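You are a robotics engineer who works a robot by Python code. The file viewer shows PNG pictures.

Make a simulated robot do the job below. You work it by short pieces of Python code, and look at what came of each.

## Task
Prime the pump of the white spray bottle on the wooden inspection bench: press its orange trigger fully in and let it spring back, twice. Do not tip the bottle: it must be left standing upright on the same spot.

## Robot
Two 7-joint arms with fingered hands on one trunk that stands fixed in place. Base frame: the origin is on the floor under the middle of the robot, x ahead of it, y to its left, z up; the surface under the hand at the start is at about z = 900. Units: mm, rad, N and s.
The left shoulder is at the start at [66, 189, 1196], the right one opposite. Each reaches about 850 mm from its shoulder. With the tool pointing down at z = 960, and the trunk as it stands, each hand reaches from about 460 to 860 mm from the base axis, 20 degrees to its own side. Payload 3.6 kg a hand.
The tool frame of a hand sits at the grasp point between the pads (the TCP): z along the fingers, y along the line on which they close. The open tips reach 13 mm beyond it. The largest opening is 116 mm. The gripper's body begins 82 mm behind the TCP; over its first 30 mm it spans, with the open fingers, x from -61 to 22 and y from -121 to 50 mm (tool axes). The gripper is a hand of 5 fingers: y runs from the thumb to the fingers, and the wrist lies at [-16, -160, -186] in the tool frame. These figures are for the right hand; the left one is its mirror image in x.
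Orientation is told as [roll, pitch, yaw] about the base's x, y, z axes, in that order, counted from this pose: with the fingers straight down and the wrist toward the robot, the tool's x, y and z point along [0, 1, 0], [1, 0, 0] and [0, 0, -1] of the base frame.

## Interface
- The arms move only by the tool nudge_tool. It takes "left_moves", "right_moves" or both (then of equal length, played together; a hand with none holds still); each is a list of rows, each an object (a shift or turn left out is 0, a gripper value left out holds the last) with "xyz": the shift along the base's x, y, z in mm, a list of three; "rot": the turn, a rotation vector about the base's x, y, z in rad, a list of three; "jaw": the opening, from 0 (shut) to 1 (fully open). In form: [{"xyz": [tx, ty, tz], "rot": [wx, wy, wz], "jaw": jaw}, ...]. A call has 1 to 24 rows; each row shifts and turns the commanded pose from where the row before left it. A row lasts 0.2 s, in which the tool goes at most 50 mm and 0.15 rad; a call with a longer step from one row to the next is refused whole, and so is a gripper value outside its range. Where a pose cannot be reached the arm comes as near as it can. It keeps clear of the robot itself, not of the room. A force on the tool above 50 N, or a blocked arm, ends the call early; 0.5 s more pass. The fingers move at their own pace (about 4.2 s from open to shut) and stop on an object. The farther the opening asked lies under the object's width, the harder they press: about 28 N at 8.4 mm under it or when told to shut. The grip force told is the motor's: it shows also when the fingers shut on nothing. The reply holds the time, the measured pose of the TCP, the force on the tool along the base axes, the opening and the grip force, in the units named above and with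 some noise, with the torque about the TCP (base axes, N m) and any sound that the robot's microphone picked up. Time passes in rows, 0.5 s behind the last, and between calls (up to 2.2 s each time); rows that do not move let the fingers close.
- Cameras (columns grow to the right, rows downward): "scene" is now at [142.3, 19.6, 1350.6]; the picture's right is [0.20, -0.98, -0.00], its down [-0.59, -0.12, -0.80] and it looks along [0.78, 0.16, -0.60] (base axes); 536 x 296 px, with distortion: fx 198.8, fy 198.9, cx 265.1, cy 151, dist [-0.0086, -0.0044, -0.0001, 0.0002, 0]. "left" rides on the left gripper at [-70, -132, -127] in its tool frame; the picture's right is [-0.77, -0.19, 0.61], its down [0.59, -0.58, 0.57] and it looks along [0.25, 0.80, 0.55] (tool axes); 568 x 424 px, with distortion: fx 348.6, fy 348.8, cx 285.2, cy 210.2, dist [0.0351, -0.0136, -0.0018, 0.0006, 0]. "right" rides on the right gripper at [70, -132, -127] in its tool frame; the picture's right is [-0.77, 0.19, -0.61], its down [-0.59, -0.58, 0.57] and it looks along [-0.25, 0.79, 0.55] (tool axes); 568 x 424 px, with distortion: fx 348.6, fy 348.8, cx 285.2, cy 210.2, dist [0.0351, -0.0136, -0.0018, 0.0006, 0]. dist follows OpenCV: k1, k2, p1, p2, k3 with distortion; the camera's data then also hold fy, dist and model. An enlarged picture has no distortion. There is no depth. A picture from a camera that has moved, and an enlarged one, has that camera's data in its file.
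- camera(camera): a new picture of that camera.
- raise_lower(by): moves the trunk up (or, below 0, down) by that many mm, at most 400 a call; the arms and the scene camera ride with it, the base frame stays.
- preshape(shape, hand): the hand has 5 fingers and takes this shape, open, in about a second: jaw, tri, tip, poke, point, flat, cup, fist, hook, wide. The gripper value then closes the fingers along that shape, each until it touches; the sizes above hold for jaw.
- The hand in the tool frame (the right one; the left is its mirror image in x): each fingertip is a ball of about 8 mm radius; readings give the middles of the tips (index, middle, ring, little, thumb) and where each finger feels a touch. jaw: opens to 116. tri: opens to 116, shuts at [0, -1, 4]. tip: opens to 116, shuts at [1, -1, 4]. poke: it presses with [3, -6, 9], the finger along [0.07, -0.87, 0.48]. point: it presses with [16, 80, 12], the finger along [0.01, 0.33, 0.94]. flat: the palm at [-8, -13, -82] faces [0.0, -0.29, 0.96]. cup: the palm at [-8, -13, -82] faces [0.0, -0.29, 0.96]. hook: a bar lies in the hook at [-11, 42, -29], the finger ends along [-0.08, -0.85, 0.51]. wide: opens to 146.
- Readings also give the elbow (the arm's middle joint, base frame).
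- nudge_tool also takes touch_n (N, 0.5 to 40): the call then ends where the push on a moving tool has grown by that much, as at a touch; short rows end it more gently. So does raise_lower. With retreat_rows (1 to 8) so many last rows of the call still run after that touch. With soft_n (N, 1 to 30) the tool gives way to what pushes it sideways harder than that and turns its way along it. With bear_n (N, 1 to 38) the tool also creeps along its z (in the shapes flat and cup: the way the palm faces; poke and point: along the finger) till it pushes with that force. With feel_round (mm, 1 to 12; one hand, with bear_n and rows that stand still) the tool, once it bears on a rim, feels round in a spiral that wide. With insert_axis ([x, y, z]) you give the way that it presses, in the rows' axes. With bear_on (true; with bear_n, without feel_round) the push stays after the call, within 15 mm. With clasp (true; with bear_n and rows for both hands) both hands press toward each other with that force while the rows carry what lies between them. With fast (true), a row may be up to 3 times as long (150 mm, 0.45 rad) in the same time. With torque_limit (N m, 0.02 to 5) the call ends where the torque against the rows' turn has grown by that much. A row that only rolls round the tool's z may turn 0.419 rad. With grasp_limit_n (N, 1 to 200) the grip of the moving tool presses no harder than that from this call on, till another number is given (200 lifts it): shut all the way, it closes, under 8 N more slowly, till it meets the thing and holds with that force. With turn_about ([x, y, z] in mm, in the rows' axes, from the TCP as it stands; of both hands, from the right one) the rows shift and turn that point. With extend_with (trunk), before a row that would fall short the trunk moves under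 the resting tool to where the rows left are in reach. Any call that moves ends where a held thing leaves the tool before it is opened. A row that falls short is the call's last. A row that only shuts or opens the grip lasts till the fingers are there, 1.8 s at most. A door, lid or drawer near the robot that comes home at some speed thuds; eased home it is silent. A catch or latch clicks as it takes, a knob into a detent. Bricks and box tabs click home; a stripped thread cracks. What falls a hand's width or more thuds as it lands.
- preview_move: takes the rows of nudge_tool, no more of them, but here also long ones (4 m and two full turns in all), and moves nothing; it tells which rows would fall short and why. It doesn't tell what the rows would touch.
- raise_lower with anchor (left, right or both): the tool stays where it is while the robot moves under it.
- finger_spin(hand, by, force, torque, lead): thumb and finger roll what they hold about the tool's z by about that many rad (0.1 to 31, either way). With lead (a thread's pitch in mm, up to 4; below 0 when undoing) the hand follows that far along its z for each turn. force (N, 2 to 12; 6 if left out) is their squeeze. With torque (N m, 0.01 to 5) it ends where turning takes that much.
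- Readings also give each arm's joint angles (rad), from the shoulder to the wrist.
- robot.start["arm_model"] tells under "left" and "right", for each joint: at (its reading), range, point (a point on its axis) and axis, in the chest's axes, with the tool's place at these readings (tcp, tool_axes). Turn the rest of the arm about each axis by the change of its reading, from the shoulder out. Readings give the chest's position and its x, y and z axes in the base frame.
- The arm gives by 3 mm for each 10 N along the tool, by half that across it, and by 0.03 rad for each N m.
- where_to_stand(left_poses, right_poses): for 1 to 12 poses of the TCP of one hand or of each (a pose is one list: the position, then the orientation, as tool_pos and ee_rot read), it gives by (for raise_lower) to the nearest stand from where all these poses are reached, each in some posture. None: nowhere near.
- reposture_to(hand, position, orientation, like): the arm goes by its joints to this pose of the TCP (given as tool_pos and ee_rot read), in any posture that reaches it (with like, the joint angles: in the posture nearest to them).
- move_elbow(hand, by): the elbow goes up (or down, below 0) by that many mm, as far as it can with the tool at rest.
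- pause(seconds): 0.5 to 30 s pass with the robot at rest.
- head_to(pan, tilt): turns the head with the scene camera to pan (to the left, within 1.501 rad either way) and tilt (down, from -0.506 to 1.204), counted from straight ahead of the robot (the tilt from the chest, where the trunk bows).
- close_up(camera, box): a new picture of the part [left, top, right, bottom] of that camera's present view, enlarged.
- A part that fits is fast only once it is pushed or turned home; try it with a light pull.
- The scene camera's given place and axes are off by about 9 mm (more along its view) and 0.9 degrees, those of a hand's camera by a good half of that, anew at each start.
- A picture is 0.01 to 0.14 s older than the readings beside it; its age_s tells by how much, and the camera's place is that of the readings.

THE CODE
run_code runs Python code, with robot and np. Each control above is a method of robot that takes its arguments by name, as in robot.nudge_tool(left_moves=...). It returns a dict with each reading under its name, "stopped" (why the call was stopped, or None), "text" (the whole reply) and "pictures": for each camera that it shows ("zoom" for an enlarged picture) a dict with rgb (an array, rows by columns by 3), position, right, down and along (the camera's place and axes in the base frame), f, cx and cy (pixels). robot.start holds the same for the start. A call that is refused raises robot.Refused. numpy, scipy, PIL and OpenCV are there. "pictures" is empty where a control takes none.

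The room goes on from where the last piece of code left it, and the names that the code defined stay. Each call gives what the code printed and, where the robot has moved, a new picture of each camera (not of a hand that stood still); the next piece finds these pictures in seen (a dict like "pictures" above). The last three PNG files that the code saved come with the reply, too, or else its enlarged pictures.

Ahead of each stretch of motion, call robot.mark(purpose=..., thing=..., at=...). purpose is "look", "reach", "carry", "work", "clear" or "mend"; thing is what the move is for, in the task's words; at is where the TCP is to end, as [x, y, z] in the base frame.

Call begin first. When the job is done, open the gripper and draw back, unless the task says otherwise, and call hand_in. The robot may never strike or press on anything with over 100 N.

Request:
begin()

```text
The code runs in /workdir/runs/start0.
t: 0.0
left_tool_pos: [520.2, 189.5, 1173.2]
left_ee_rot: [-0.001, 0.002, 0.002]
left_wrist_force: [0.1, 0.1, 0.9]
left_ft_torque: [-0.02, 0.0, 0.0]
left_grip_width: 115.6
left_grip_force: 0.0
left_shape: jaw
left_fingertips: [[-8.9, 66.0, 4.9], [8.9, 65.9, 5.2], [27.4, 65.8, -0.3], [44.9, 66.2, -20.6], [-0.3, -67.2, 4.4]]
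left_joint angles: [1.101, 0.922, -0.14, 2.152, 0.923, -2.004, 0.822]
left_elbow: [300.6, 385.5, 1141.1]
right_tool_pos: [441.5, -232.9, 1140.9]
right_ee_rot: [-0.001, 0.0, -0.001]
right_wrist_force: [-0.9, 0.4, 0.4]
right_ft_torque: [-0.03, 0.03, 0.0]
right_grip_width: 115.9
right_grip_force: 0.1
right_shape: jaw
right_fingertips: [[8.5, 65.8, 5.0], [-9.5, 66.0, 4.5], [-28.2, 66.0, -0.6], [-43.9, 66.1, -20.9], [-0.1, -67.2, 4.5]]
right_joint angles: [0.773, 1.553, -0.065, 2.433, 1.3, -1.518, 1.072]
right_elbow: [155.8, -488.1, 1219.9]
trunk travel left (down, up): [-382.0, 381.0]
chest position: [27.5, -0.8, 1188.9]
chest axes: [[0.9958, 0.0004, -0.0916], [-0.0004, 1.0, 0.0001], [0.0916, 0.0, 0.9958]]
head pan, tilt: [0.204, 0.649]
at 0 s; pictures: scene, right, left
```

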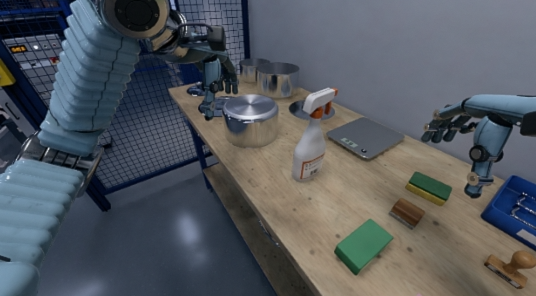

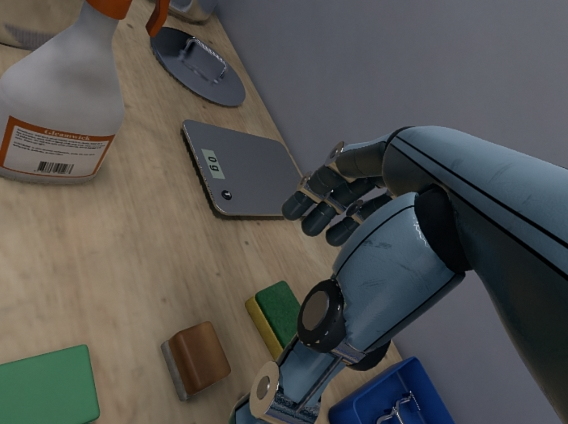

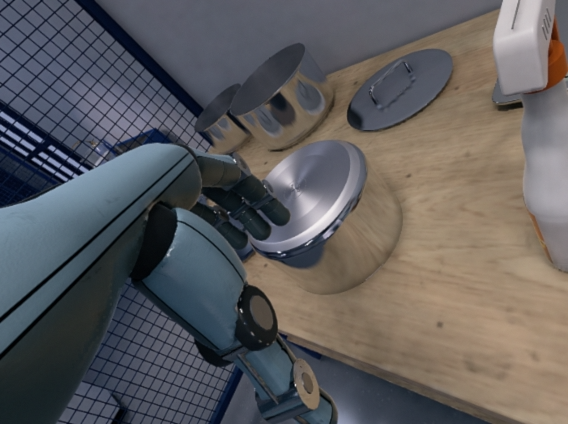

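```python
from PIL import Image
import json
print({k:(v if k not in('pictures','text') else None) for k,v in robot.start.items()})
P0=robot.start['pictures']
for k,p in P0.items(): print(k,{a:b for a,b in p.items() if a!='rgb'})
z1=robot.close_up(camera='scene',box=[265,75,365,190])
z2=robot.close_up(camera='left',box=[440,0,568,130])
z3=robot.close_up(camera='right',box=[0,0,200,200])
for z in (z1,z2,z3): print({a:(b if a!='rgb' else b.shape) for a,b in z['pictures']['zoom'].items()})
```

```text
{'stopped': None, 'text': None, 't': 0.0, 'left_tool_pos': [520.2, 189.5, 1173.2], 'left_ee_rot': [-0.001, 0.002, 0.002], 'left_wrist_force': [0.1, 0.1, 0.9], 'left_ft_torque': [-0.02, 0.0, 0.0], 'left_grip_width': 115.6, 'left_grip_force': 0.0, 'left_shape': 'jaw', 'left_fingertips': [[-8.9, 66.0, 4.9], [8.9, 65.9, 5.2], [27.4, 65.8, -0.3], [44.9, 66.2, -20.6], [-0.3, -67.2, 4.4]], 'left_joint angles': [1.101, 0.922, -0.14, 2.152, 0.923, -2.004, 0.822], 'left_elbow': [300.6, 385.5, 1141.1], 'right_tool_pos': [441.5, -232.9, 1140.9], 'right_ee_rot': [-0.001, 0.0, -0.001], 'right_wrist_force': [-0.9, 0.4, 0.4], 'right_ft_torque': [-0.03, 0.03, 0.0], 'right_grip_width': 115.9, 'right_grip_force': 0.1, 'right_shape': 'jaw', 'right_fingertips': [[8.5, 65.8, 5.0], [-9.5, 66.0, 4.5], [-28.2, 66.0, -0.6], [-43.9, 66.1, -20.9], [-0.1, -67.2, 4.5]], 'right_joint angles': [0.773, 1.553, -0.065, 2.433, 1.3, -1.518, 1.072], 'right_elbow': [155.8, -488.1, 1219.9], 'trunk travel left (down, up)': [-382.0, 381.0], 'chest position': [27.5, -0.8, 1188.9], 'chest axes': [[0.9958, 0.0004, -0.0916], [-0.0004, 1.0, 0.0001], [0.0916, 0.0, 0.9958]], 'head pan, tilt': [0.204, 0.649], 'pictures': None, 'arm_model': {'left': {'at': [1.10165, 0.92206, -0.13928, 2.15269, 0.92293, -2.00294, 0.82205], 'range':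 [[-1.15192, 2.96706], [-0.40143, 2.56563], [-2.56563, 2.56563], [0.03491, 2.51327], [-2.86234, 2.86234], [-2.00713, 2.00713], [-3.00197, 3.00197]], 'point': [[19.6, 124.7, 0.1], [37.6, 189.4, 10.6], [105.4, 251.7, -6.1], [278.9, 386.5, -22.5], [308.2, 335.8, 54.4], [315.2, 205.6, 200.5], [359.2, 205.6, 167.6]], 'axis': [[0.0001, -0.9554, -0.2955], [0.4518, -0.2635, 0.8523], [-0.725, -0.6652, 0.1786], [0.4521, -0.6553, -0.6052], [-0.0356, 0.6647, -0.7463], [-0.4379, -0.6816, -0.5862], [-0.8008, -0.0006, 0.5989]], 'slides': [False, False, False, False, False, False, False], 'tcp': [491.5, 189.5, 29.5], 'tool_axes': [[-0.0012, 1.0, -0.0006], [0.9959, 0.0013, 0.0907], [0.0907, -0.0004, -0.9959]]}, 'right': {'at': [0.77301, 1.55317, -0.06458, 2.43212, 1.30044, -1.51826, 1.07198], 'range': [[-1.15192, 2.96706], [-0.40143, 2.56563], [-2.56563, 2.56563], [0.03491, 2.51327], [-2.86234, 2.86234], [-2.00713, 2.00713], [-3.00197, 3.00197]], 'point': [[19.6, -124.5, 0.1], [33.7, -190.8, 5.6], [54.1, -282.0, 11.9], [123.8, -488.4, 44.6], [174.9, -421.4, 91.9], [239.0, -249.6, 160.8], [283.1, -249.6, 127.8]], 'axis': [[-0.0001, -0.9553, 0.2956], [-0.7157, -0.2064, -0.6673], [0.218, -0.9736, 0.0673], [-0.6159, -0.0837, 0.7833], [0.3277, 0.877, 0.3514], [0.5258, -0.4784, 0.7033], [0.801, 0.0004, -0.5986]], 'slides': [False, False, False, False, False, False, False], 'tcp': [415.5, -233.4, -10.2], 'tool_axes': [[-0.0003, 1.0, 0.0002], [0.9958, 0.0003, 0.0911], [0.0911, 0.0002, -0.9958]]}}}
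scene {'position': array([ 142.3,   19.6, 1350.6]), 'right': array([ 2.028e-01, -9.792e-01, -1.000e-04]), 'down': array([-0.5918, -0.1225, -0.7968]), 'along': array([ 0.7802,  0.1617, -0.6043]), 'f': 198.8, 'cx': 265.1, 'cy': 151.0, 'fy': 198.9, 'dist': array([-0.0086, -0.0044, -0.0001,  0.0002,  0.    ]), 'model': 'radial', 'age_s': 0.014}
right {'position': array([ 309.5, -163.5, 1267.8]), 'right': array([ 0.1868, -0.7691,  0.6113]), 'down': array([-0.5777, -0.5893, -0.5648]), 'along': array([ 0.7946, -0.2476, -0.5543]), 'f': 348.6, 'cx': 285.2, 'cy': 210.2, 'fy': 348.8, 'dist': array([ 0.0351, -0.0136, -0.0018,  0.0006,  0.    ]), 'model': 'radial', 'age_s': 0.042}
left {'position': array([ 388.8,  119.6, 1300. ]), 'right': array([-0.187 , -0.7695, -0.6108]), 'down': array([-0.5799,  0.5883, -0.5636]), 'along': array([ 0.793 ,  0.2488, -0.5561]), 'f': 348.6, 'cx': 285.2, 'cy': 210.2, 'fy': 348.8, 'dist': array([ 0.0351, -0.0136, -0.0018,  0.0006,  0.    ]), 'model': 'radial', 'age_s': 0.017}
{'position': array([ 142.3,   19.6, 1350.6]), 'right': array([ 2.028e-01, -9.792e-01, -1.000e-04]), 'down': array([-0.5918, -0.1225, -0.7968]), 'along': array([ 0.7802,  0.1617, -0.6043]), 'f': 505.9, 'cx': 140.5, 'cy': 194.0, 'age_s': 0.014, 'rgb': (294, 536, 3)}
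{'position': array([ 388.8,  119.6, 1300. ]), 'right': array([-0.187 , -0.7695, -0.6108]), 'down': array([-0.5799,  0.5883, -0.5636]), 'along': array([ 0.793 ,  0.2488, -0.5561]), 'f': 1148.1, 'cx': -378.2, 'cy': 678.6, 'age_s': 0.017, 'rgb': (421, 568, 3)}
{'position': array([ 309.5, -163.5, 1267.8]), 'right': array([ 0.1868, -0.7691,  0.6113]), 'down': array([-0.5777, -0.5893, -0.5648]), 'along': array([ 0.7946, -0.2476, -0.5543]), 'f': 744.2, 'cx': 613.2, 'cy': 441.6, 'age_s': 0.042, 'rgb': (421, 568, 3)}
at 0 s; pictures: 002_zoom.png, 003_zoom.png, 004_zoom.png
```

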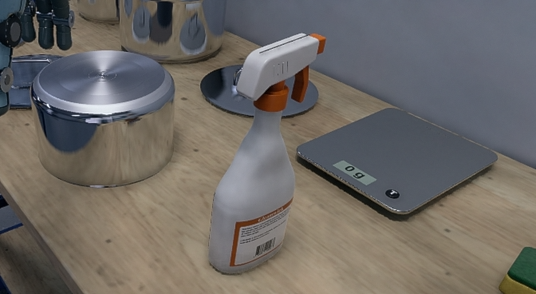

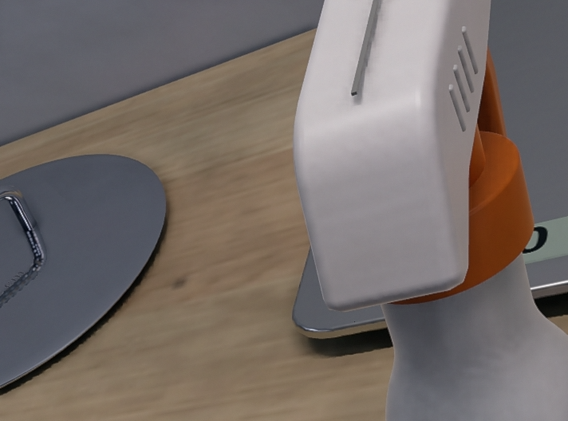

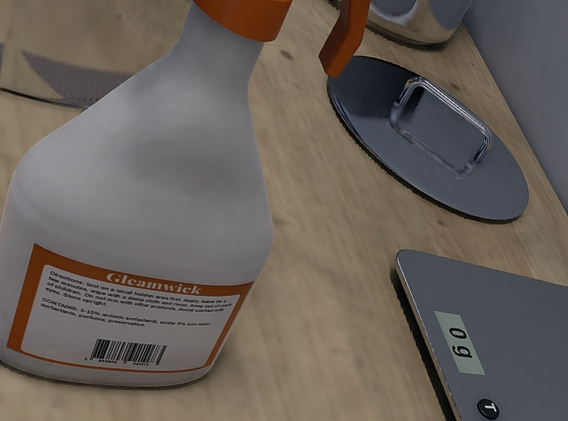

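```python
import cv2
def up(p,name,s=2):
    im=Image.fromarray(np.asarray(p['rgb']).astype(np.uint8)); im=im.resize((im.width*s,im.height*s),Image.LANCZOS); im.save(name)
zs=robot.close_up(camera='scene',box=[285,80,355,125])['pictures']['zoom']
zl=robot.close_up(camera='left',box=[400,0,568,280])['pictures']['zoom']
zr=robot.close_up(camera='right',box=[60,0,200,80])['pictures']['zoom']
for z in (zs,zl,zr): print({a:(b if a!='rgb' else b.shape) for a,b in z.items()})
up(zs,'a.png');up(zl,'b.png');up(zr,'c.png')
```

```text
{'position': array([ 142.3,   19.6, 1350.6]), 'right': array([ 2.028e-01, -9.792e-01, -1.000e-04]), 'down': array([-0.5918, -0.1225, -0.7968]), 'along': array([ 0.7802,  0.1617, -0.6043]), 'f': 1289.2, 'cx': -89.1, 'cy': 461.7, 'age_s': 0.014, 'rgb': (294, 536, 3)}
{'position': array([ 388.8,  119.6, 1300. ]), 'right': array([-0.187 , -0.7695, -0.6108]), 'down': array([-0.5799,  0.5883, -0.5636]), 'along': array([ 0.793 ,  0.2488, -0.5561]), 'f': 531.8, 'cx': 129.7, 'cy': 315.0, 'age_s': 0.017, 'rgb': (421, 568, 3)}
{'position': array([ 309.5, -163.5, 1267.8]), 'right': array([ 0.1868, -0.7691,  0.6113]), 'down': array([-0.5777, -0.5893, -0.5648]), 'along': array([ 0.7946, -0.2476, -0.5543]), 'f': 1437.6, 'cx': 914.6, 'cy': 878.4, 'age_s': 0.042, 'rgb': (421, 568, 3)}
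at 0 s; pictures: a.png, b.png, c.png
```

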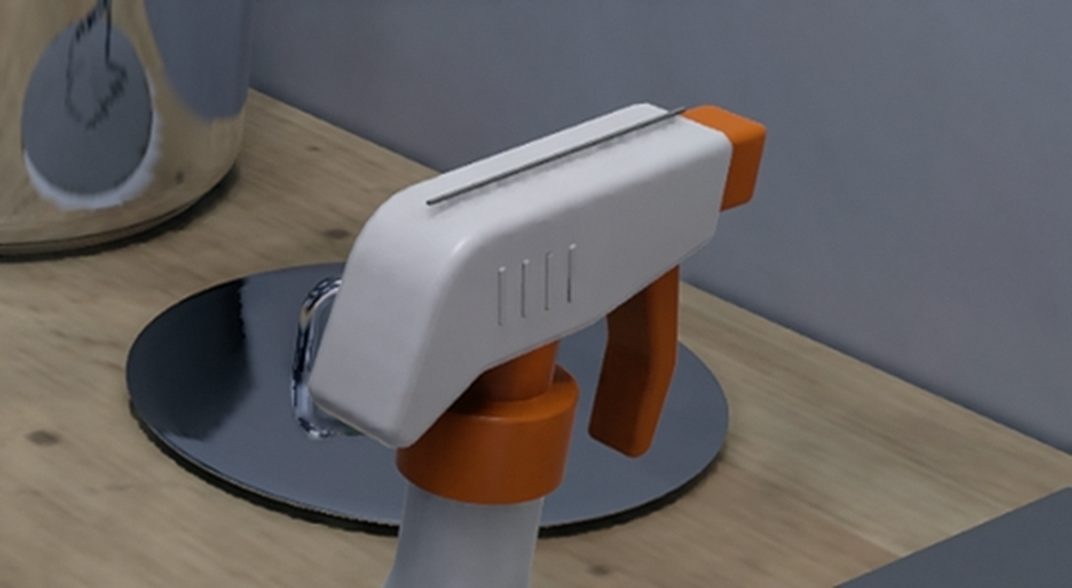

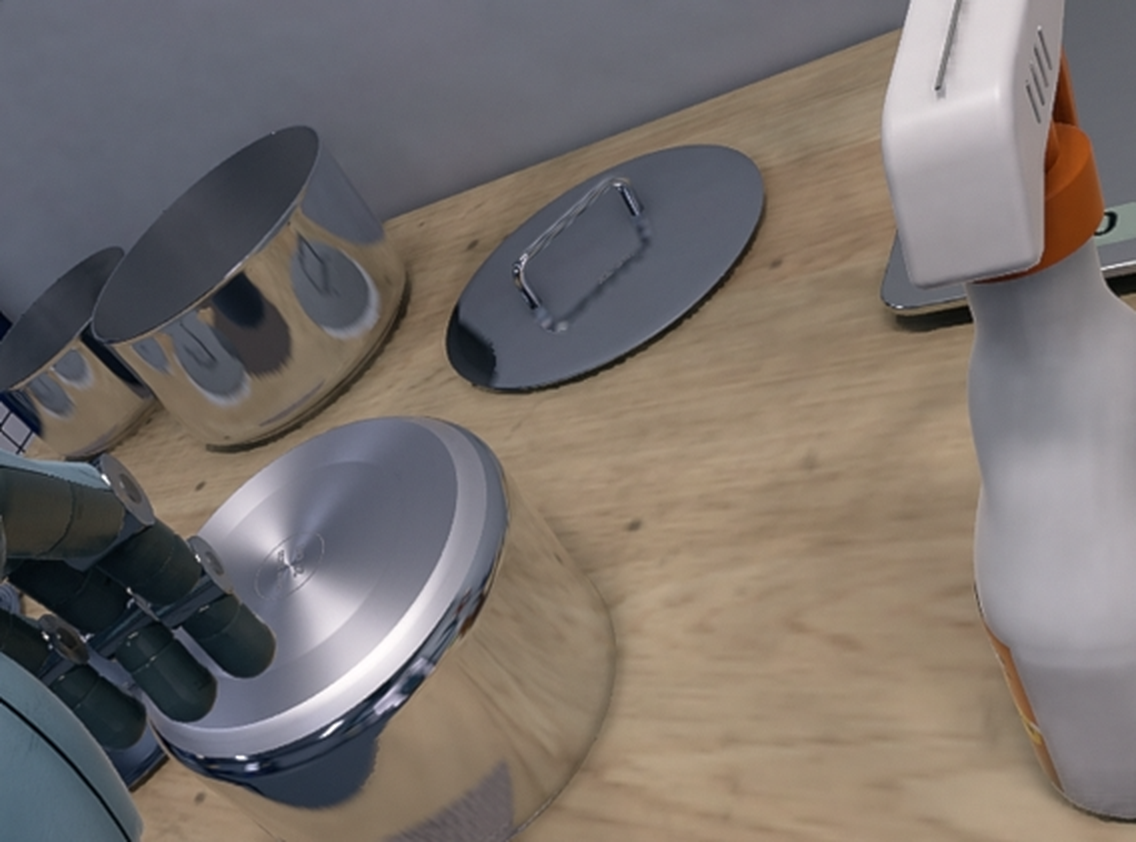

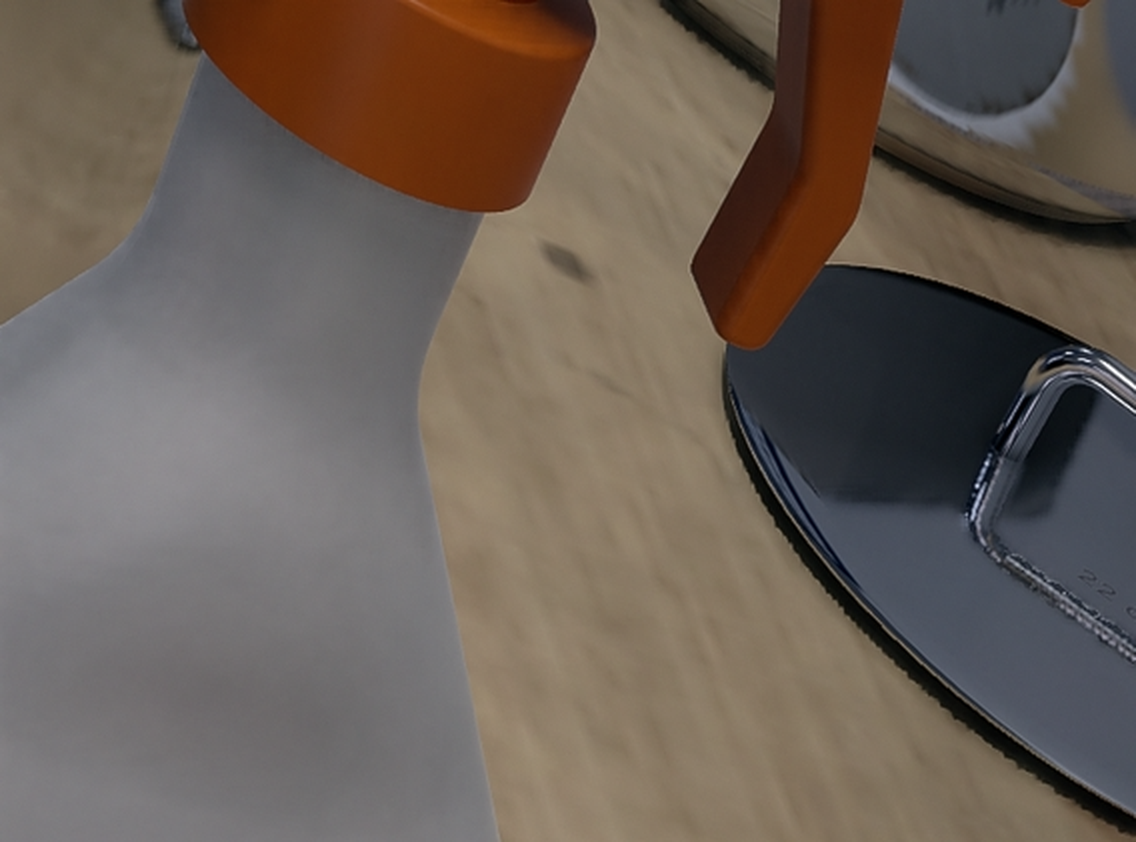

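```python
def ray(p,u,v,s=1):
    u=(u+0.5)/s-0.5; v=(v+0.5)/s-0.5
    if 'dist' in p and p.get('dist') is not None:
        K=np.array([[p['f'],0,p['cx']],[0,p.get('fy',p['f']),p['cy']],[0,0,1.]])
        x,y=cv2.undistortPoints(np.array([[[u,v]]],float),K,np.array(p['dist'],float))[0,0]
    else: x=(u-p['cx'])/p['f']; y=(v-p['cy'])/p['f']
    d=x*np.array(p['right'])+y*np.array(p['down'])+np.array(p['along'])
    return np.array(p['position'],float),d/np.linalg.norm(d)
def tri(*rs):
    A=np.zeros((3,3));b=np.zeros(3)
    for o,d in rs:
        M=np.eye(3)-np.outer(d,d);A+=M;b+=M@o
    X=np.linalg.solve(A,b)
    return X,[round(float(np.linalg.norm(np.cross(X-o,d))),1) for o,d in rs]
def proj(p,X,s=1):
    X=np.atleast_2d(X)-np.array(p['position'])
    c=np.stack([X@p['right'],X@p['down'],X@p['along']],1)
    x=c[:,0]/c[:,2];y=c[:,1]/c[:,2]
    if p.get('dist') is not None:
        k1,k2,p1,p2,k3=p['dist'];r2=x*x+y*y;k=1+k1*r2+k2*r2*r2
        x,y=x*k+2*p1*x*y+p2*(r2+2*x*x),y*k+p1*(r2+2*y*y)+2*p2*x*y
    return (np.stack([p['f']*x+p['cx'],p.get('fy',p['f'])*y+p['cy']],1)+.5)*s-.5
def onz(r,z):
    o,d=r;return o+d*(z-o[2])/d[2]
np.set_printoptions(precision=1,suppress=True)
F={'ridge rear':[(zs,428,203),(zl,939,90)],'rear bot R':[(zs,398,446),(zl,1036,265)],'rear bot L':[(zs,312,397),(zl,914,285)],
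'trig tip R':[(zs,637,455),(zr,745,347)],'trig tip L':[(zs,590,432),(zr,693,268)],'trig knee Rfront':[(zs,677,362),(zr,860,212)],
'v1t':[(zs,502,268),(zl,1028,86)],'v1b':[(zs,501,324),(zl,1039,122)],'v4t':[(zs,573,245),(zl,1040,28)],'v4b':[(zs,570,302),(zl,1051,68)]}
R={}
for k,l in F.items():
    R[k],e=tri(*[ray(p,u,v,2) for p,u,v in l]);print(k,R[k],e)
print('ridge front',onz(ray(zs,685,109,2),R['ridge rear'][2]))
Z1=z1['pictures']['zoom'];Z3=z3['pictures']['zoom']
print('scale T',tri(ray(Z1,392,194),ray(Z3,488,409)))
print('knot',tri(ray(zs,602,570,2),ray(zl,770,263,2)), tri(ray(zs,42,438,2),ray(zr,567,260,2)))
for uv in [(209,262),(226,274),(255,269),(281,249)]: print(onz(ray(Z1,*uv),900))
for uv in [(0,362),(80,384),(160,387),(205,375)]: print(onz(ray(Z3,*uv),900))
for uv in [(1060,792),(1110,818)]: print(onz(ray(zl,*uv,2),900))
```

```text
ridge rear [ 585.     7.7 1173.7] [7.2, 7.2]
rear bot R [ 570.3    7.8 1135.6] [6.7, 6.7]
rear bot L [ 583.6   23.6 1137.9] [6.1, 6.1]
trig tip R [ 659.   -48.9 1096.4] [4.3, 4.3]
trig tip L [ 662.4  -38.9 1098.8] [4.6, 4.6]
trig knee Rfront [ 661.5  -53.  1117.5] [3.7, 3.7]
v1t [ 582.9   -6.2 1163.7] [7.5, 7.5]
v1b [ 584.9   -7.8 1153.1] [7.0, 7.0]
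v4t [ 596.   -18.9 1163.6] [7.4, 7.4]
v4b [ 597.6  -20.2 1152.7] [7.1, 7.1]
ridge front [ 661.6  -44.2 1173.7]
scale T (array([ 758.7, -212.7,  917.9]), [8.6, 8.6])
knot (array([916.7, -73.9, 926.8]), [9.3, 9.3]) (array([1031.2,  118.6,  899. ]), [6.8, 6.8])
[603.5  27.6 900. ]
[587.1   5.3 900. ]
[602.8 -29.1 900. ]
[645.9 -61.  900. ]
[568.5   2.1 900. ]
[583.  -28.2 900. ]
[610.  -53.8 900. ]
[635.6 -64.  900. ]
[593.8  32.2 900. ]
[578.1  27.8 900. ]
at 0 s; pictures: none, as the robot has not moved
```

```python
from scipy.spatial.transform import Rotation as Rot
from PIL import ImageDraw
R0=np.array([[0,1,0],[1,0,0],[0,0,-1.]]).T
def Rtool(rpy): return Rot.from_euler('xyz',rpy).as_matrix()@R0
def rpy_of(Rm): return Rot.from_matrix(Rm@R0.T).as_euler('xyz')
def tips(r,h): return np.array(r[h+'_tool_pos'])+np.array(r[h+'_fingertips'])@Rtool(r[h+'_ee_rot']).T
def overlay(p,pts,name,s=2,rad=8):
    im=Image.fromarray(np.asarray(p['rgb']).astype(np.uint8)); im=im.resize((im.width*s,im.height*s),Image.LANCZOS)
    im=im.point(lambda v:255*(v/255)**0.7)
    d=ImageDraw.Draw(im)
    for X in pts:
        u,v=proj(p,X,s)[0]; r=rad*p['f']*s/((X-p['position'])@p['along'])
        d.ellipse([u-r,v-r,u+r,v+r],outline=(255,0,0)); d.ellipse([u-1,v-1,u+1,v+1],fill=(255,255,0))
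    im.save(name)
S=robot.start
print(proj(P0['right'],tips(S,'right')),proj(P0['scene'],tips(S,'right')),proj(P0['scene'],tips(S,'left')))
c1=robot.close_up(camera='right',box=[260,160,400,265])['pictures']['zoom']
c2=robot.close_up(camera='scene',box=[410,110,510,205])['pictures']['zoom']
c3=robot.close_up(camera='scene',box=[185,65,255,125])['pictures']['zoom']
overlay(c1,tips(S,'right'),'a.png');overlay(c2,tips(S,'right'),'b.png');overlay(c3,tips(S,'left'),'c.png')
for c,h in((c1,'right'),(c2,'right'),(c3,'left')): print(proj(c,tips(S,h),2))
```

```text
[[289.8 204.7]
 [309.5 219.1]
 [333.6 230.3]
 [370.2 227.7]
 [248.5 403. ]] [[429.8 143.1]
 [440.2 143.9]
 [452.7 142.8]
 [468.6 134.5]
 [478.5 197.6]] [[237.2  94.6]
 [230.3  94.1]
 [222.8  91.4]
 [214.9  82.6]
 [211.3 119.7]]
[[ 246.9  358.9]
 [ 405.4  474.1]
 [ 598.9  564.2]
 [ 891.4  542.8]
 [ -82.8 1939.8]]
[[339.8 205.3]
 [404.9 210.4]
 [482.6 203.8]
 [582.9 152.9]
 [647.5 538.8]]
[[705.5 290.3]
 [637.5 286.3]
 [564.8 259.6]
 [487.5 173.1]
 [452.3 534.8]]
at 0 s; pictures: a.png, b.png, c.png
```

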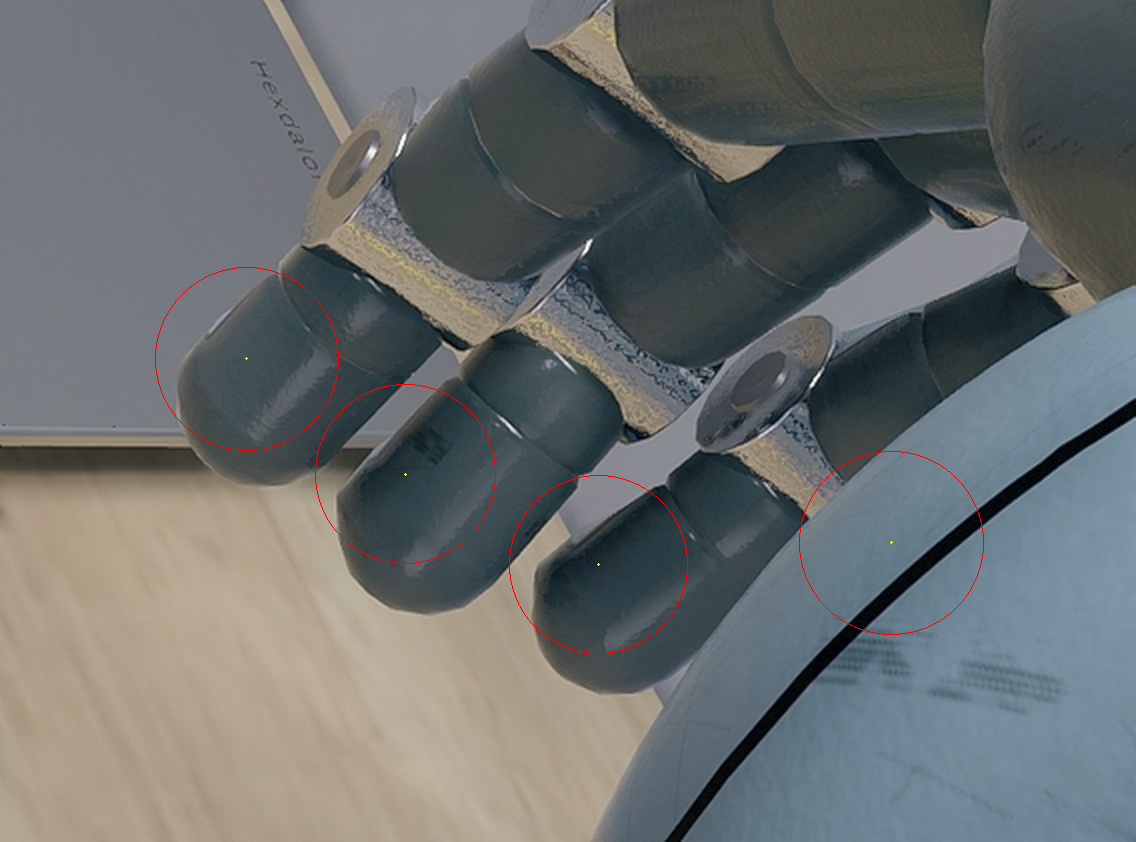

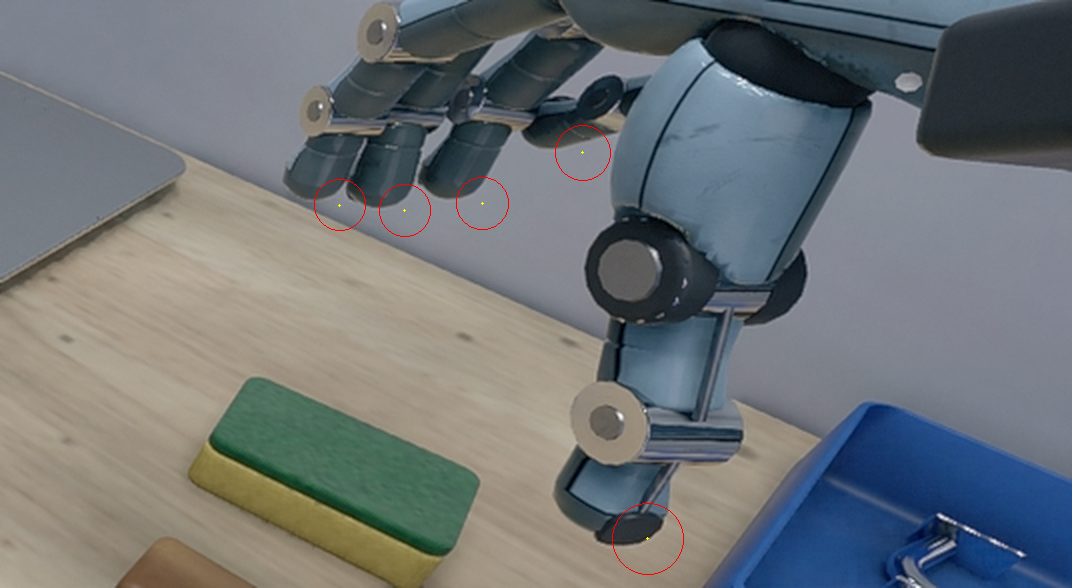

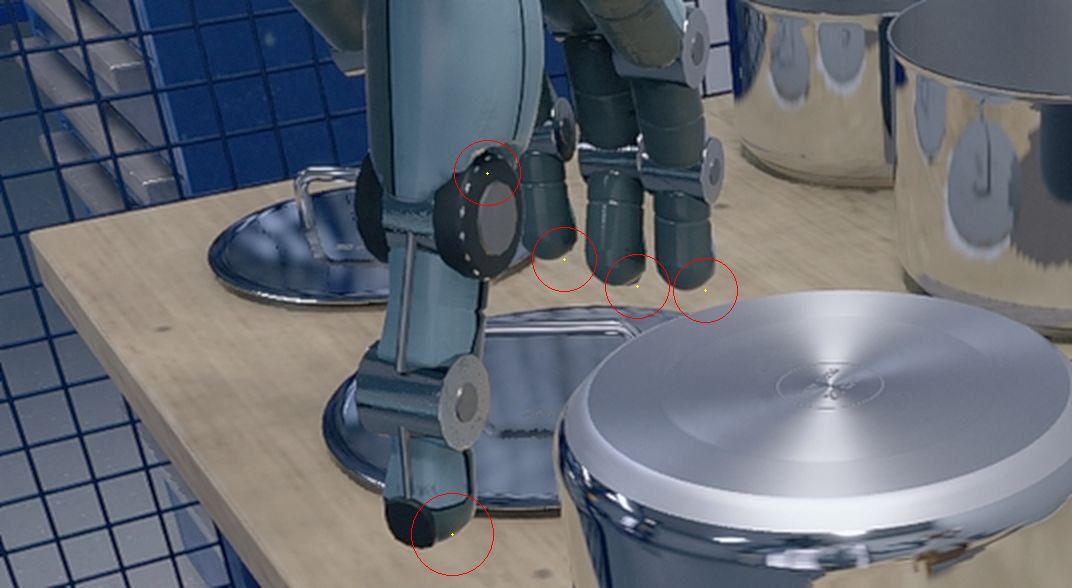

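```python
c4=robot.close_up(camera='left',box=[180,160,320,265])['pictures']['zoom']
overlay(c4,tips(S,'left'),'a.png')
c5=robot.close_up(camera='scene',box=[300,150,470,285])['pictures']['zoom']
up(c5,'b.png',3)
up(P0['right'],'c.png',2)
```

```text
at 0 s; pictures: a.png, b.png, c.png
```

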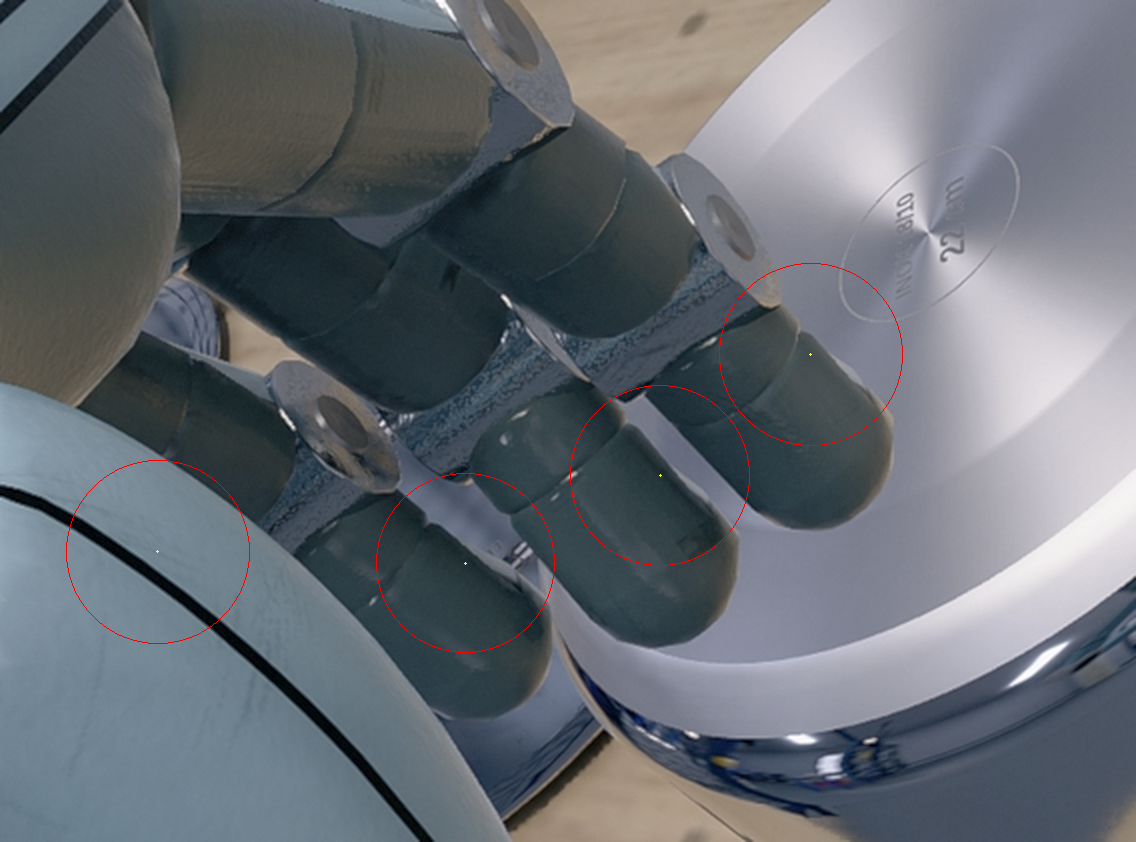

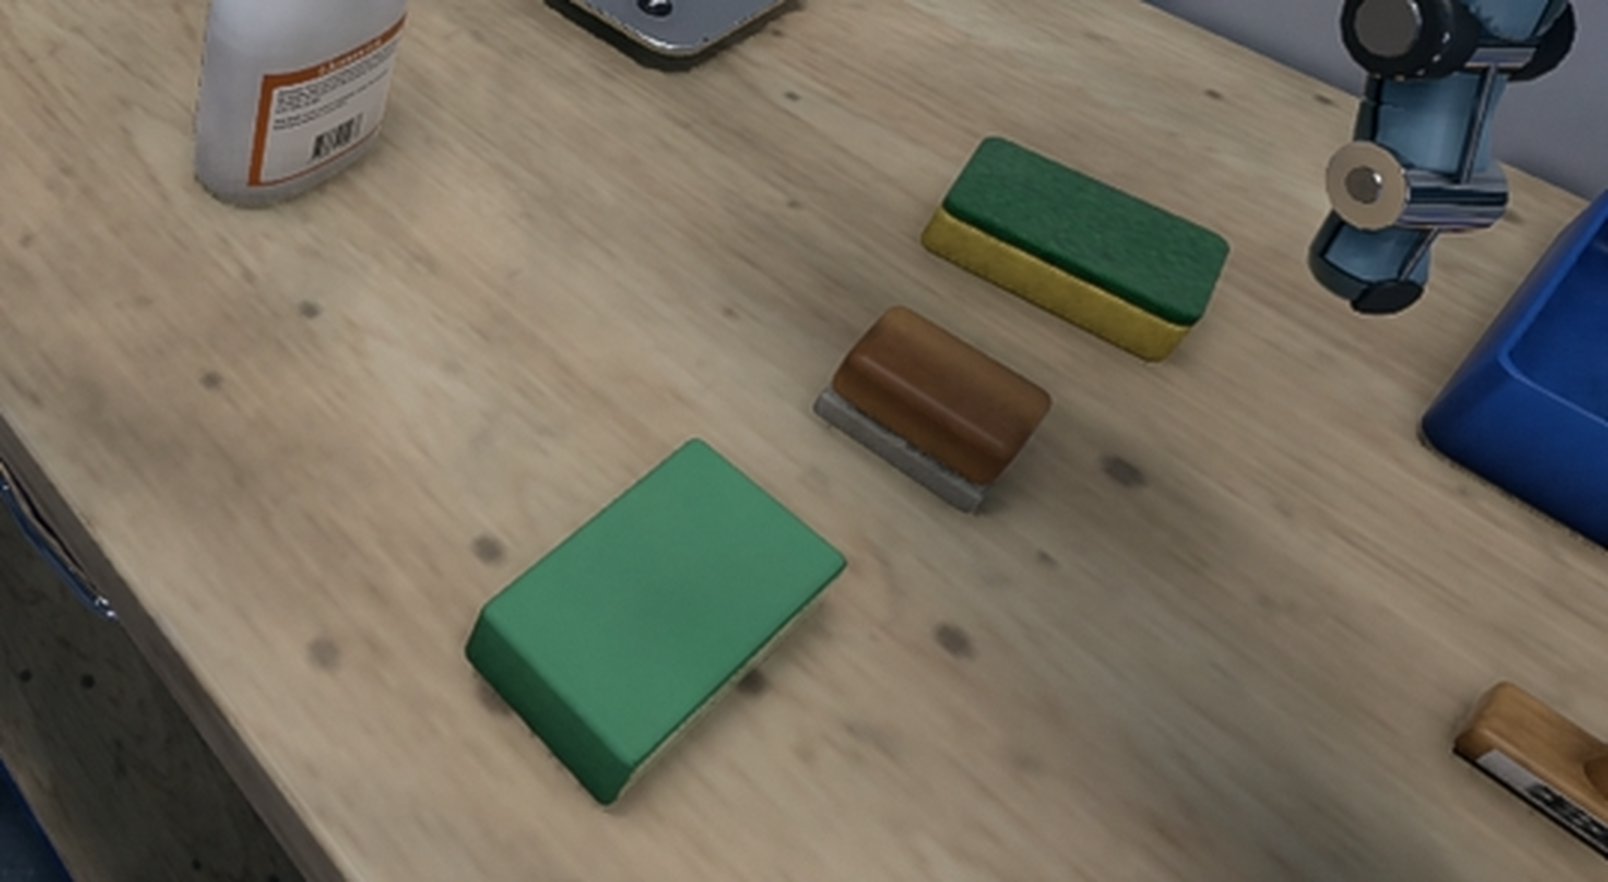

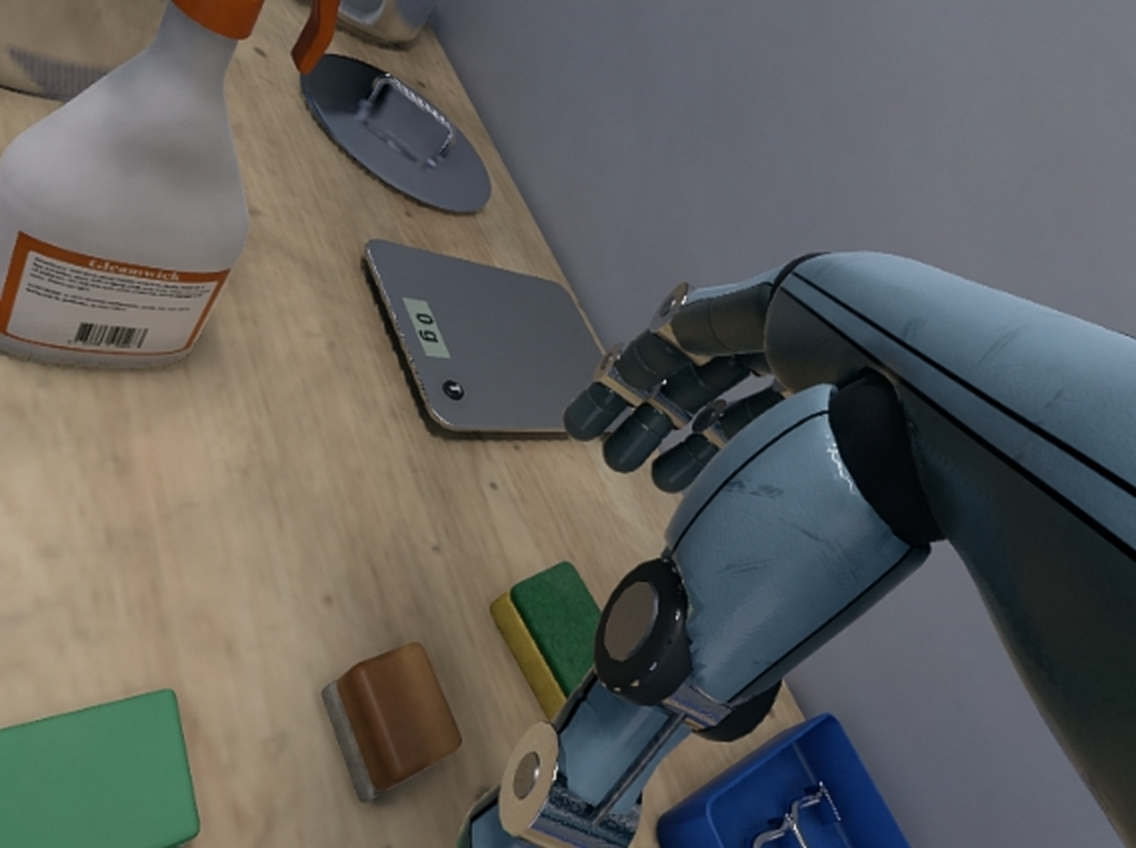

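```python
from scipy.optimize import least_squares
for p in (zs,Z1,c2,c3,c5,P0['scene']): p['cam']='scene'
for p in (zl,c4,P0['left']): p['cam']='left'
for p in (zr,Z3,c1,P0['right']): p['cam']='right'
PR=P0['right']
OBS={k:[(p,u,v,2) for p,u,v in l] for k,l in F.items()}
OBS.update({'T':[(Z1,392.5,194,1),(Z3,488,409,1)],
'k1':[(zs,602,570,2),(zl,770,263,2)],'k2':[(zs,42,438,2),(zr,567,260,2)],
'k3':[(c5,792,96,3),(PR,493,485,2)],'k4':[(c5,793,204,3),(PR,436,548,2)],'k5':[(c5,729,312,3),(PR,329,602,2)],
'k6':[(zs,335,233,2),(zl,472,245,2)],
'g1':[(c5,696,437,3),(PR,173,689,2)],'g2':[(c5,847,562,3),(PR,199,836,2)],
'lab1':[(c5,263,75,3),(Z3,35,243,1)],'lab2':[(c5,403,19,3),(Z3,253,282,1)],
'pot':[(c3,830,386,2),(c4,929,233,2)]})
TIPOBS=[(c1,'right',[(263,402),(422,528),(615,612)]),(c4,'left',[(811,448),(655,562),(470,637)]),(c2,'right',[(312,173),(377,180),(447,173)]),(c3,'left',[(685,262),(615,257),(548,232)])]
CI={'scene':0,'left':1,'right':2}
def corr(p,E):
    e=E[CI[p['cam']]];A=np.array([p['right'],p['down'],p['along']]).T
    q=dict(p);q['position']=np.array(p['position'])+A@e[:3];B=A@Rot.from_rotvec(e[3:]/1000).as_matrix()
    q['right'],q['down'],q['along']=B.T;return q
def BA():
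    keys=list(OBS)
    X0=np.array([tri(*[ray(*o) for o in OBS[k]])[0] for k in keys])
    sig=np.array([[5,5,8,10,10,10],[3,3,5,6,6,6],[3,3,5,6,6,6.]])
    def res(x):
        E=x[:18].reshape(3,6);off=x[18:20];zt=x[20];X=x[21:].reshape(-1,3);r=[(E/sig).ravel(),off/2,[(zt-900)/5]]
        for k,Xk in zip(keys,X):
            for p,u,v,s in OBS[k]: r.append((proj(corr(p,E),Xk,s)[0]-[u,v])/(p['f']*s)/0.002)
            if k[0]=='k' and k[1].isdigit(): r.append([(Xk[2]-zt)/0.5])
        for p,h,l in TIPOBS:
            T=tips(S,h)[:3]+Rtool(S[h+'_ee_rot'])@np.r_[0,off]
            r.append(((proj(corr(p,E),T,2)-l)/(p['f']*2)/0.004).ravel())
        return np.concatenate(r)
    s=least_squares(res,np.r_[np.zeros(20),900,X0.ravel()],loss='soft_l1')
    print(s.cost,s.x[:18].reshape(3,6),s.x[18:21])
    return s.x[:18].reshape(3,6),dict(zip(keys,s.x[21:].reshape(-1,3)))
E,R=BA()
for k in R: print(k,R[k],tri(*[ray(corr(p,E),u,v,s) for p,u,v,s in OBS[k]])[1])
rf=onz(ray(corr(zs,E),685,109,2),R['ridge rear'][2]);print(rf,np.degrees(np.arctan2(*(rf-R['ridge rear'])[[1,0]])))
print(np.degrees(np.arctan2(*(R['lab2']-R['lab1'])[[1,0]])))
```

```text
14.17488545244149 [[  3.6   3.7  -5.4 -11.6   1.3   7.4]
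 [  0.6  -6.6  -9.7   3.    1.9  -3.6]
 [ -2.2  -3.    6.6  -0.4   2.8  -6.5]] [ -0.6   0.6 901. ]
ridge rear [ 590.6   -2.9 1169.7] [0.1, 0.1]
rear bot R [ 576.5   -3.2 1129. ] [0.1, 0.1]
rear bot L [ 592.    12.7 1130.6] [0.5, 0.5]
trig tip R [ 643.   -54.6 1098.6] [0.2, 0.2]
trig tip L [ 646.9  -44.9 1100.3] [0.2, 0.2]
trig knee Rfront [ 643.9  -58.7 1119.7] [0.3, 0.3]
v1t [ 587.9  -17.2 1159.3] [0.4, 0.4]
v1b [ 590.2  -19.  1148.4] [0.0, 0.0]
v4t [ 600.6  -30.1 1159.9] [0.1, 0.1]
v4b [ 602.5  -31.7 1148.5] [0.2, 0.2]
T [ 739.5 -212.9  925. ] [0.1, 0.1]
k1 [951.3 -92.3 901. ] [0.1, 0.1]
k2 [1009.2  108.8  901. ] [0.6, 0.6]
k3 [ 705.4 -280.7  901. ] [0.1, 0.1]
k4 [ 622.8 -260.8  901. ] [0.2, 0.2]
k5 [ 548. -217.  901.] [0.5, 0.5]
k6 [1222.1    8.7  901. ] [0.1, 0.1]
g1 [ 456.2 -175.1  931.4] [0.1, 0.1]
g2 [ 414.7 -216.1  930.6] [0.1, 0.1]
lab1 [569.9  -2.7 985.3] [0.1, 0.1]
lab2 [637.4 -65.7 979.8] [2.7, 2.7]
pot [ 811.4  210.3 1030. ] [0.1, 0.1]
[ 647.   -50.7 1169.7] -40.26402733097201
-42.991781383951064
at 0 s; pictures: none, as the robot has not moved
```

```python
zsC,zrC,zlC=corr(zs,E),corr(zr,E),corr(zl,E)
# collar lower rim
rim=[(zsC,[(401,474),(420,490),(450,500),(490,504),(530,500),(556,488)]),(zrC,[(195,40),(230,82),(300,138),(380,183),(440,206),(490,212),(522,203)]),(zlC,[(1000,280),(1050,265),(1090,238)])]
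def f(x):
    return [np.linalg.norm(onz(ray(p,u,v,2),x[2])[:2]-x[:2])-x[3] for p,l in rim for u,v in l]
s=least_squares(f,[605,-17,1110,17]);print(s.x,s.fun)
AX=np.r_[s.x[:2],0]
tm=(R['trig tip R']+R['trig tip L'])/2
print(np.degrees(np.arctan2(*(tm-AX)[[1,0]])),np.degrees(np.arctan2(*(tm-(R['rear bot R']+R['rear bot L'])/2)[[1,0]])))
th=np.radians(-42);D=np.array([np.cos(th),np.sin(th),0]);N=np.array([-np.sin(th),np.cos(th),0])
def bf(X): return np.array([(X-AX)@D,(X-AX)@N,X[2]])
for k in list(F): print(k,bf(R[k]))
def onb(p,u,v,b,s=2):
    o,d=ray(p,u,v,s);return bf(o+d*(b-(o-AX)@N)/(d@N))
for n,uv in dict(tipfront=(768,345),tipback=(725,340),kneefront=(860,212),kneeback=(802,168),topfront=(902,0),topback=(808,0)).items(): print(n,onb(zrC,*uv,-7))
for uv in [(203,55),(150,205),(115,255),(0,325),(483,215),(432,340),(420,420),(450,600),(498,840)]: print('neck',onb(zrC,*uv,0))
for uv in [(678,268),(716,238),(733,145),(480,372),(600,318),(465,245)]: print('shroud',onb(zsC,*uv,-12))
for uv in [(752,200),(767,128)]: print('nozzle',onb(zsC,*uv,-8))
print('collar top',onb(zsC,545,412,-18))
Z3C=corr(Z3,E)
for uv in [(165,60),(90,105),(22,160),(248,95),(262,170),(272,235)]: print('sh',onb(Z3C,*uv,0,1))
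for uv in [(0,362),(80,384),(160,387),(205,375)]: print(bf(onz(ray(Z3C,*uv),901)))
```

```text
[ 612.9  -21.3 1109.2   17.7] [-0.   0.9  0.7 -0.1 -0.6 -1.1 -1.3 -0.8 -0.3  0.1  0.5  0.3  0.1 -0.5
  0.7  1.3]
-41.51320000157562 -41.91380583309826
ridge rear [ -28.9   -1.2 1169.7]
rear bot R [ -39.1  -10.9 1129. ]
rear bot L [ -38.3   11.4 1130.6]
trig tip R [  44.6   -4.6 1098.6]
trig tip L [  41.     5.3 1100.3]
trig knee Rfront [  48.    -7.  1119.7]
v1t [ -21.4  -13.6 1159.3]
v1b [ -18.4  -13.5 1148.4]
v4t [  -3.3  -14.7 1159.9]
v4b [  -0.8  -14.6 1148.5]
tipfront [  45.4   -7.  1101.3]
tipback [  40.8   -7.  1100.1]
kneefront [  48.    -7.  1119.9]
kneeback [  40.2   -7.  1121.9]
topfront [  42.    -7.  1142.8]
topback [  33.3   -7.  1138.6]
neck [ -13.    -0.  1105.6]
neck [ -13.1   -0.  1088.6]
neck [ -14.6   -0.  1082.1]
neck [ -22.1    0.  1070.5]
neck [  16.    -0.  1100.2]
neck [  16.1    0.  1084.4]
neck [  18.1    0.  1074.6]
neck [  28.9   -0.  1052.8]
neck [  46.6    0.  1019.4]
shroud [  34.3  -12.  1144.7]
shroud [  44.6  -12.  1148.1]
shroud [  43.6  -12.  1166.9]
shroud [ -20.4  -12.  1138.9]
shroud [  12.7  -12.  1140.4]
shroud [ -30.3  -12.  1166.1]
nozzle [  60.    -8.  1150.7]
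nozzle [  59.6   -8.  1165.3]
collar top [  -7.   -18.  1129.1]
sh [ -15.2   -0.  1078.5]
sh [ -34.4   -0.  1049.3]
sh [ -51.1   -0.  1015.6]
sh [  17.9    0.  1074.7]
sh [  36.6    0.  1038.5]
sh [  55.4   -0.  1000. ]
[-45.2 -12.7 901. ]
[-14.5 -25.1 901. ]
[ 22.3 -25.9 901. ]
[ 47.7 -16.4 901. ]
at 0 s; pictures: none, as the robot has not moved
```

```python
UP=np.array([0,0,1.])
def wf(a,b,z): return AX+a*D+b*N+z*UP
def grasp_R(pitch,tilt):
    p,t=np.radians([pitch,tilt])
    y=D*np.cos(p)-UP*np.sin(p); x0=D*np.sin(p)+UP*np.cos(p)
    z=N*np.cos(t)-x0*np.sin(t); return np.array([np.cross(y,z),y,z]).T
def rows(p0,Ra,p1,Rb,n=None,jaw=None,step=30):
    rv=Rot.from_matrix(Rb@Ra.T).as_rotvec();dp=np.array(p1)-np.array(p0)
    n=n or int(max(1,np.ceil(np.linalg.norm(dp)/step),np.ceil(np.linalg.norm(rv)/0.11)))
    out=[{'xyz':(dp/n).tolist(),'rot':(rv/n).tolist()} for i in range(n)]
    if jaw is not None:
        for o in out:o['jaw']=jaw
    return out
p0=np.array(S['right_tool_pos']);Ra=Rtool(S['right_ee_rot'])
for tilt in (0,20,35):
    Rg=grasp_R(22,tilt);G=wf(4,0,1124)-Rg@[3,0,5];pre=G-70*Rg[:,2]
    print(tilt,G,pre,np.round(rpy_of(Rg),2).tolist(),'wrist',G+Rg@[-16,-160,-186],'cam',G+Rg@[70,-132,-127])
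    print(robot.preview_move(right_moves=rows(p0,Ra,pre,Rg)+rows(pre,Rg,G,Rg))['text'])
```

```text
0 [ 611.7  -27.  1121.2] [ 564.8  -79.  1121.2] [1.57, 0.38, -0.73] wrist [ 372.5  -61.9 1166.3] cam [ 455.2  -57.  1235.6]
every row is in reach
right fingertips at the last pose, as now bent (base frame): [[663.0, -66.0, 1104.0], [657.0, -62.0, 1087.0], [649.0, -61.0, 1070.0], [631.0, -72.0, 1055.0], [568.0, 18.0, 1146.0]]
20 [ 611.7  -28.  1123. ] [ 574.3  -82.9 1145.2] [1.22, 0.38, -0.73] wrist [ 394.4  -74.9 1228. ] cam [ 487.3  -44.4 1273.7]
every row is in reach
right fingertips at the last pose, as now bent (base frame): [[664.0, -65.0, 1105.0], [655.0, -66.0, 1088.0], [643.0, -70.0, 1074.0], [625.0, -86.0, 1067.0], [567.0, 16.0, 1147.0]]
35 [ 612.1  -28.4 1124.4] [ 584.9  -81.1 1161.6] [0.96, 0.38, -0.73] wrist [ 419.8  -72.7 1271.1] cam [ 514.6  -26.7 1294.5]
every row is in reach
right fingertips at the last pose, as now bent (base frame): [[664.0, -64.0, 1104.0], [652.0, -68.0, 1090.0], [639.0, -76.0, 1079.0], [622.0, -94.0, 1077.0], [566.0, 16.0, 1148.0]]
at 0 s; pictures: scene
```

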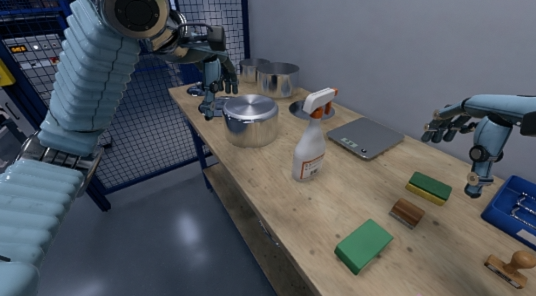

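```python
Rg=grasp_R(22,25);G=wf(4,0,1124)-Rg@[3,0,5]
robot.mark(purpose='reach',thing='orange trigger of the white spray bottle',at=G.tolist())
r=robot.preshape(shape='tip',hand='right');print(r['text'])
c=robot.close_up(camera='scene',box=[400,85,536,205])['pictures']['zoom'];c['cam']='scene'
overlay(corr(c,E),tips(r,'right'),'a.png')
```

```text
t: 0.9
left_tool_pos: [520.3, 189.2, 1173.3]
left_ee_rot: [-0.001, 0.002, 0.002]
left_wrist_force: [0.3, -0.4, 0.3]
left_ft_torque: [0.01, 0.03, -0.02]
left_grip_width: 115.6
left_grip_force: 0.1
left_shape: jaw
left_fingertips: [[-8.9, 66.0, 4.9], [8.9, 65.9, 5.2], [27.4, 65.8, -0.3], [44.9, 66.2, -20.6], [-0.3, -67.2, 4.4]]
left_joint angles: [1.101, 0.922, -0.14, 2.152, 0.923, -2.004, 0.822]
left_elbow: [302.2, 386.7, 1141.0]
right_tool_pos: [441.2, -233.2, 1141.0]
right_ee_rot: [-0.001, 0.0, -0.001]
right_wrist_force: [0.9, 0.9, 0.3]
right_ft_torque: [-0.02, 0.06, -0.02]
right_grip_width: 106.3
right_grip_force: 0.0
right_shape: tip
right_fingertips: [[-0.5, 65.8, 4.1], [-8.7, -20.0, -38.4], [-27.5, -26.0, -46.8], [-37.8, -28.2, -51.0], [-0.1, -67.2, 4.5]]
right_joint angles: [0.773, 1.553, -0.065, 2.433, 1.3, -1.518, 1.073]
right_elbow: [156.9, -488.0, 1225.0]
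trunk travel left (down, up): [-382.0, 381.0]
chest position: [27.5, -0.8, 1188.9]
chest axes: [[0.9958, -0.0001, -0.0916], [0.0001, 1.0, 0.0001], [0.0916, -0.0001, 0.9958]]
head pan, tilt: [0.204, 0.649]
at 1 s; pictures: scene, right, a.png
```

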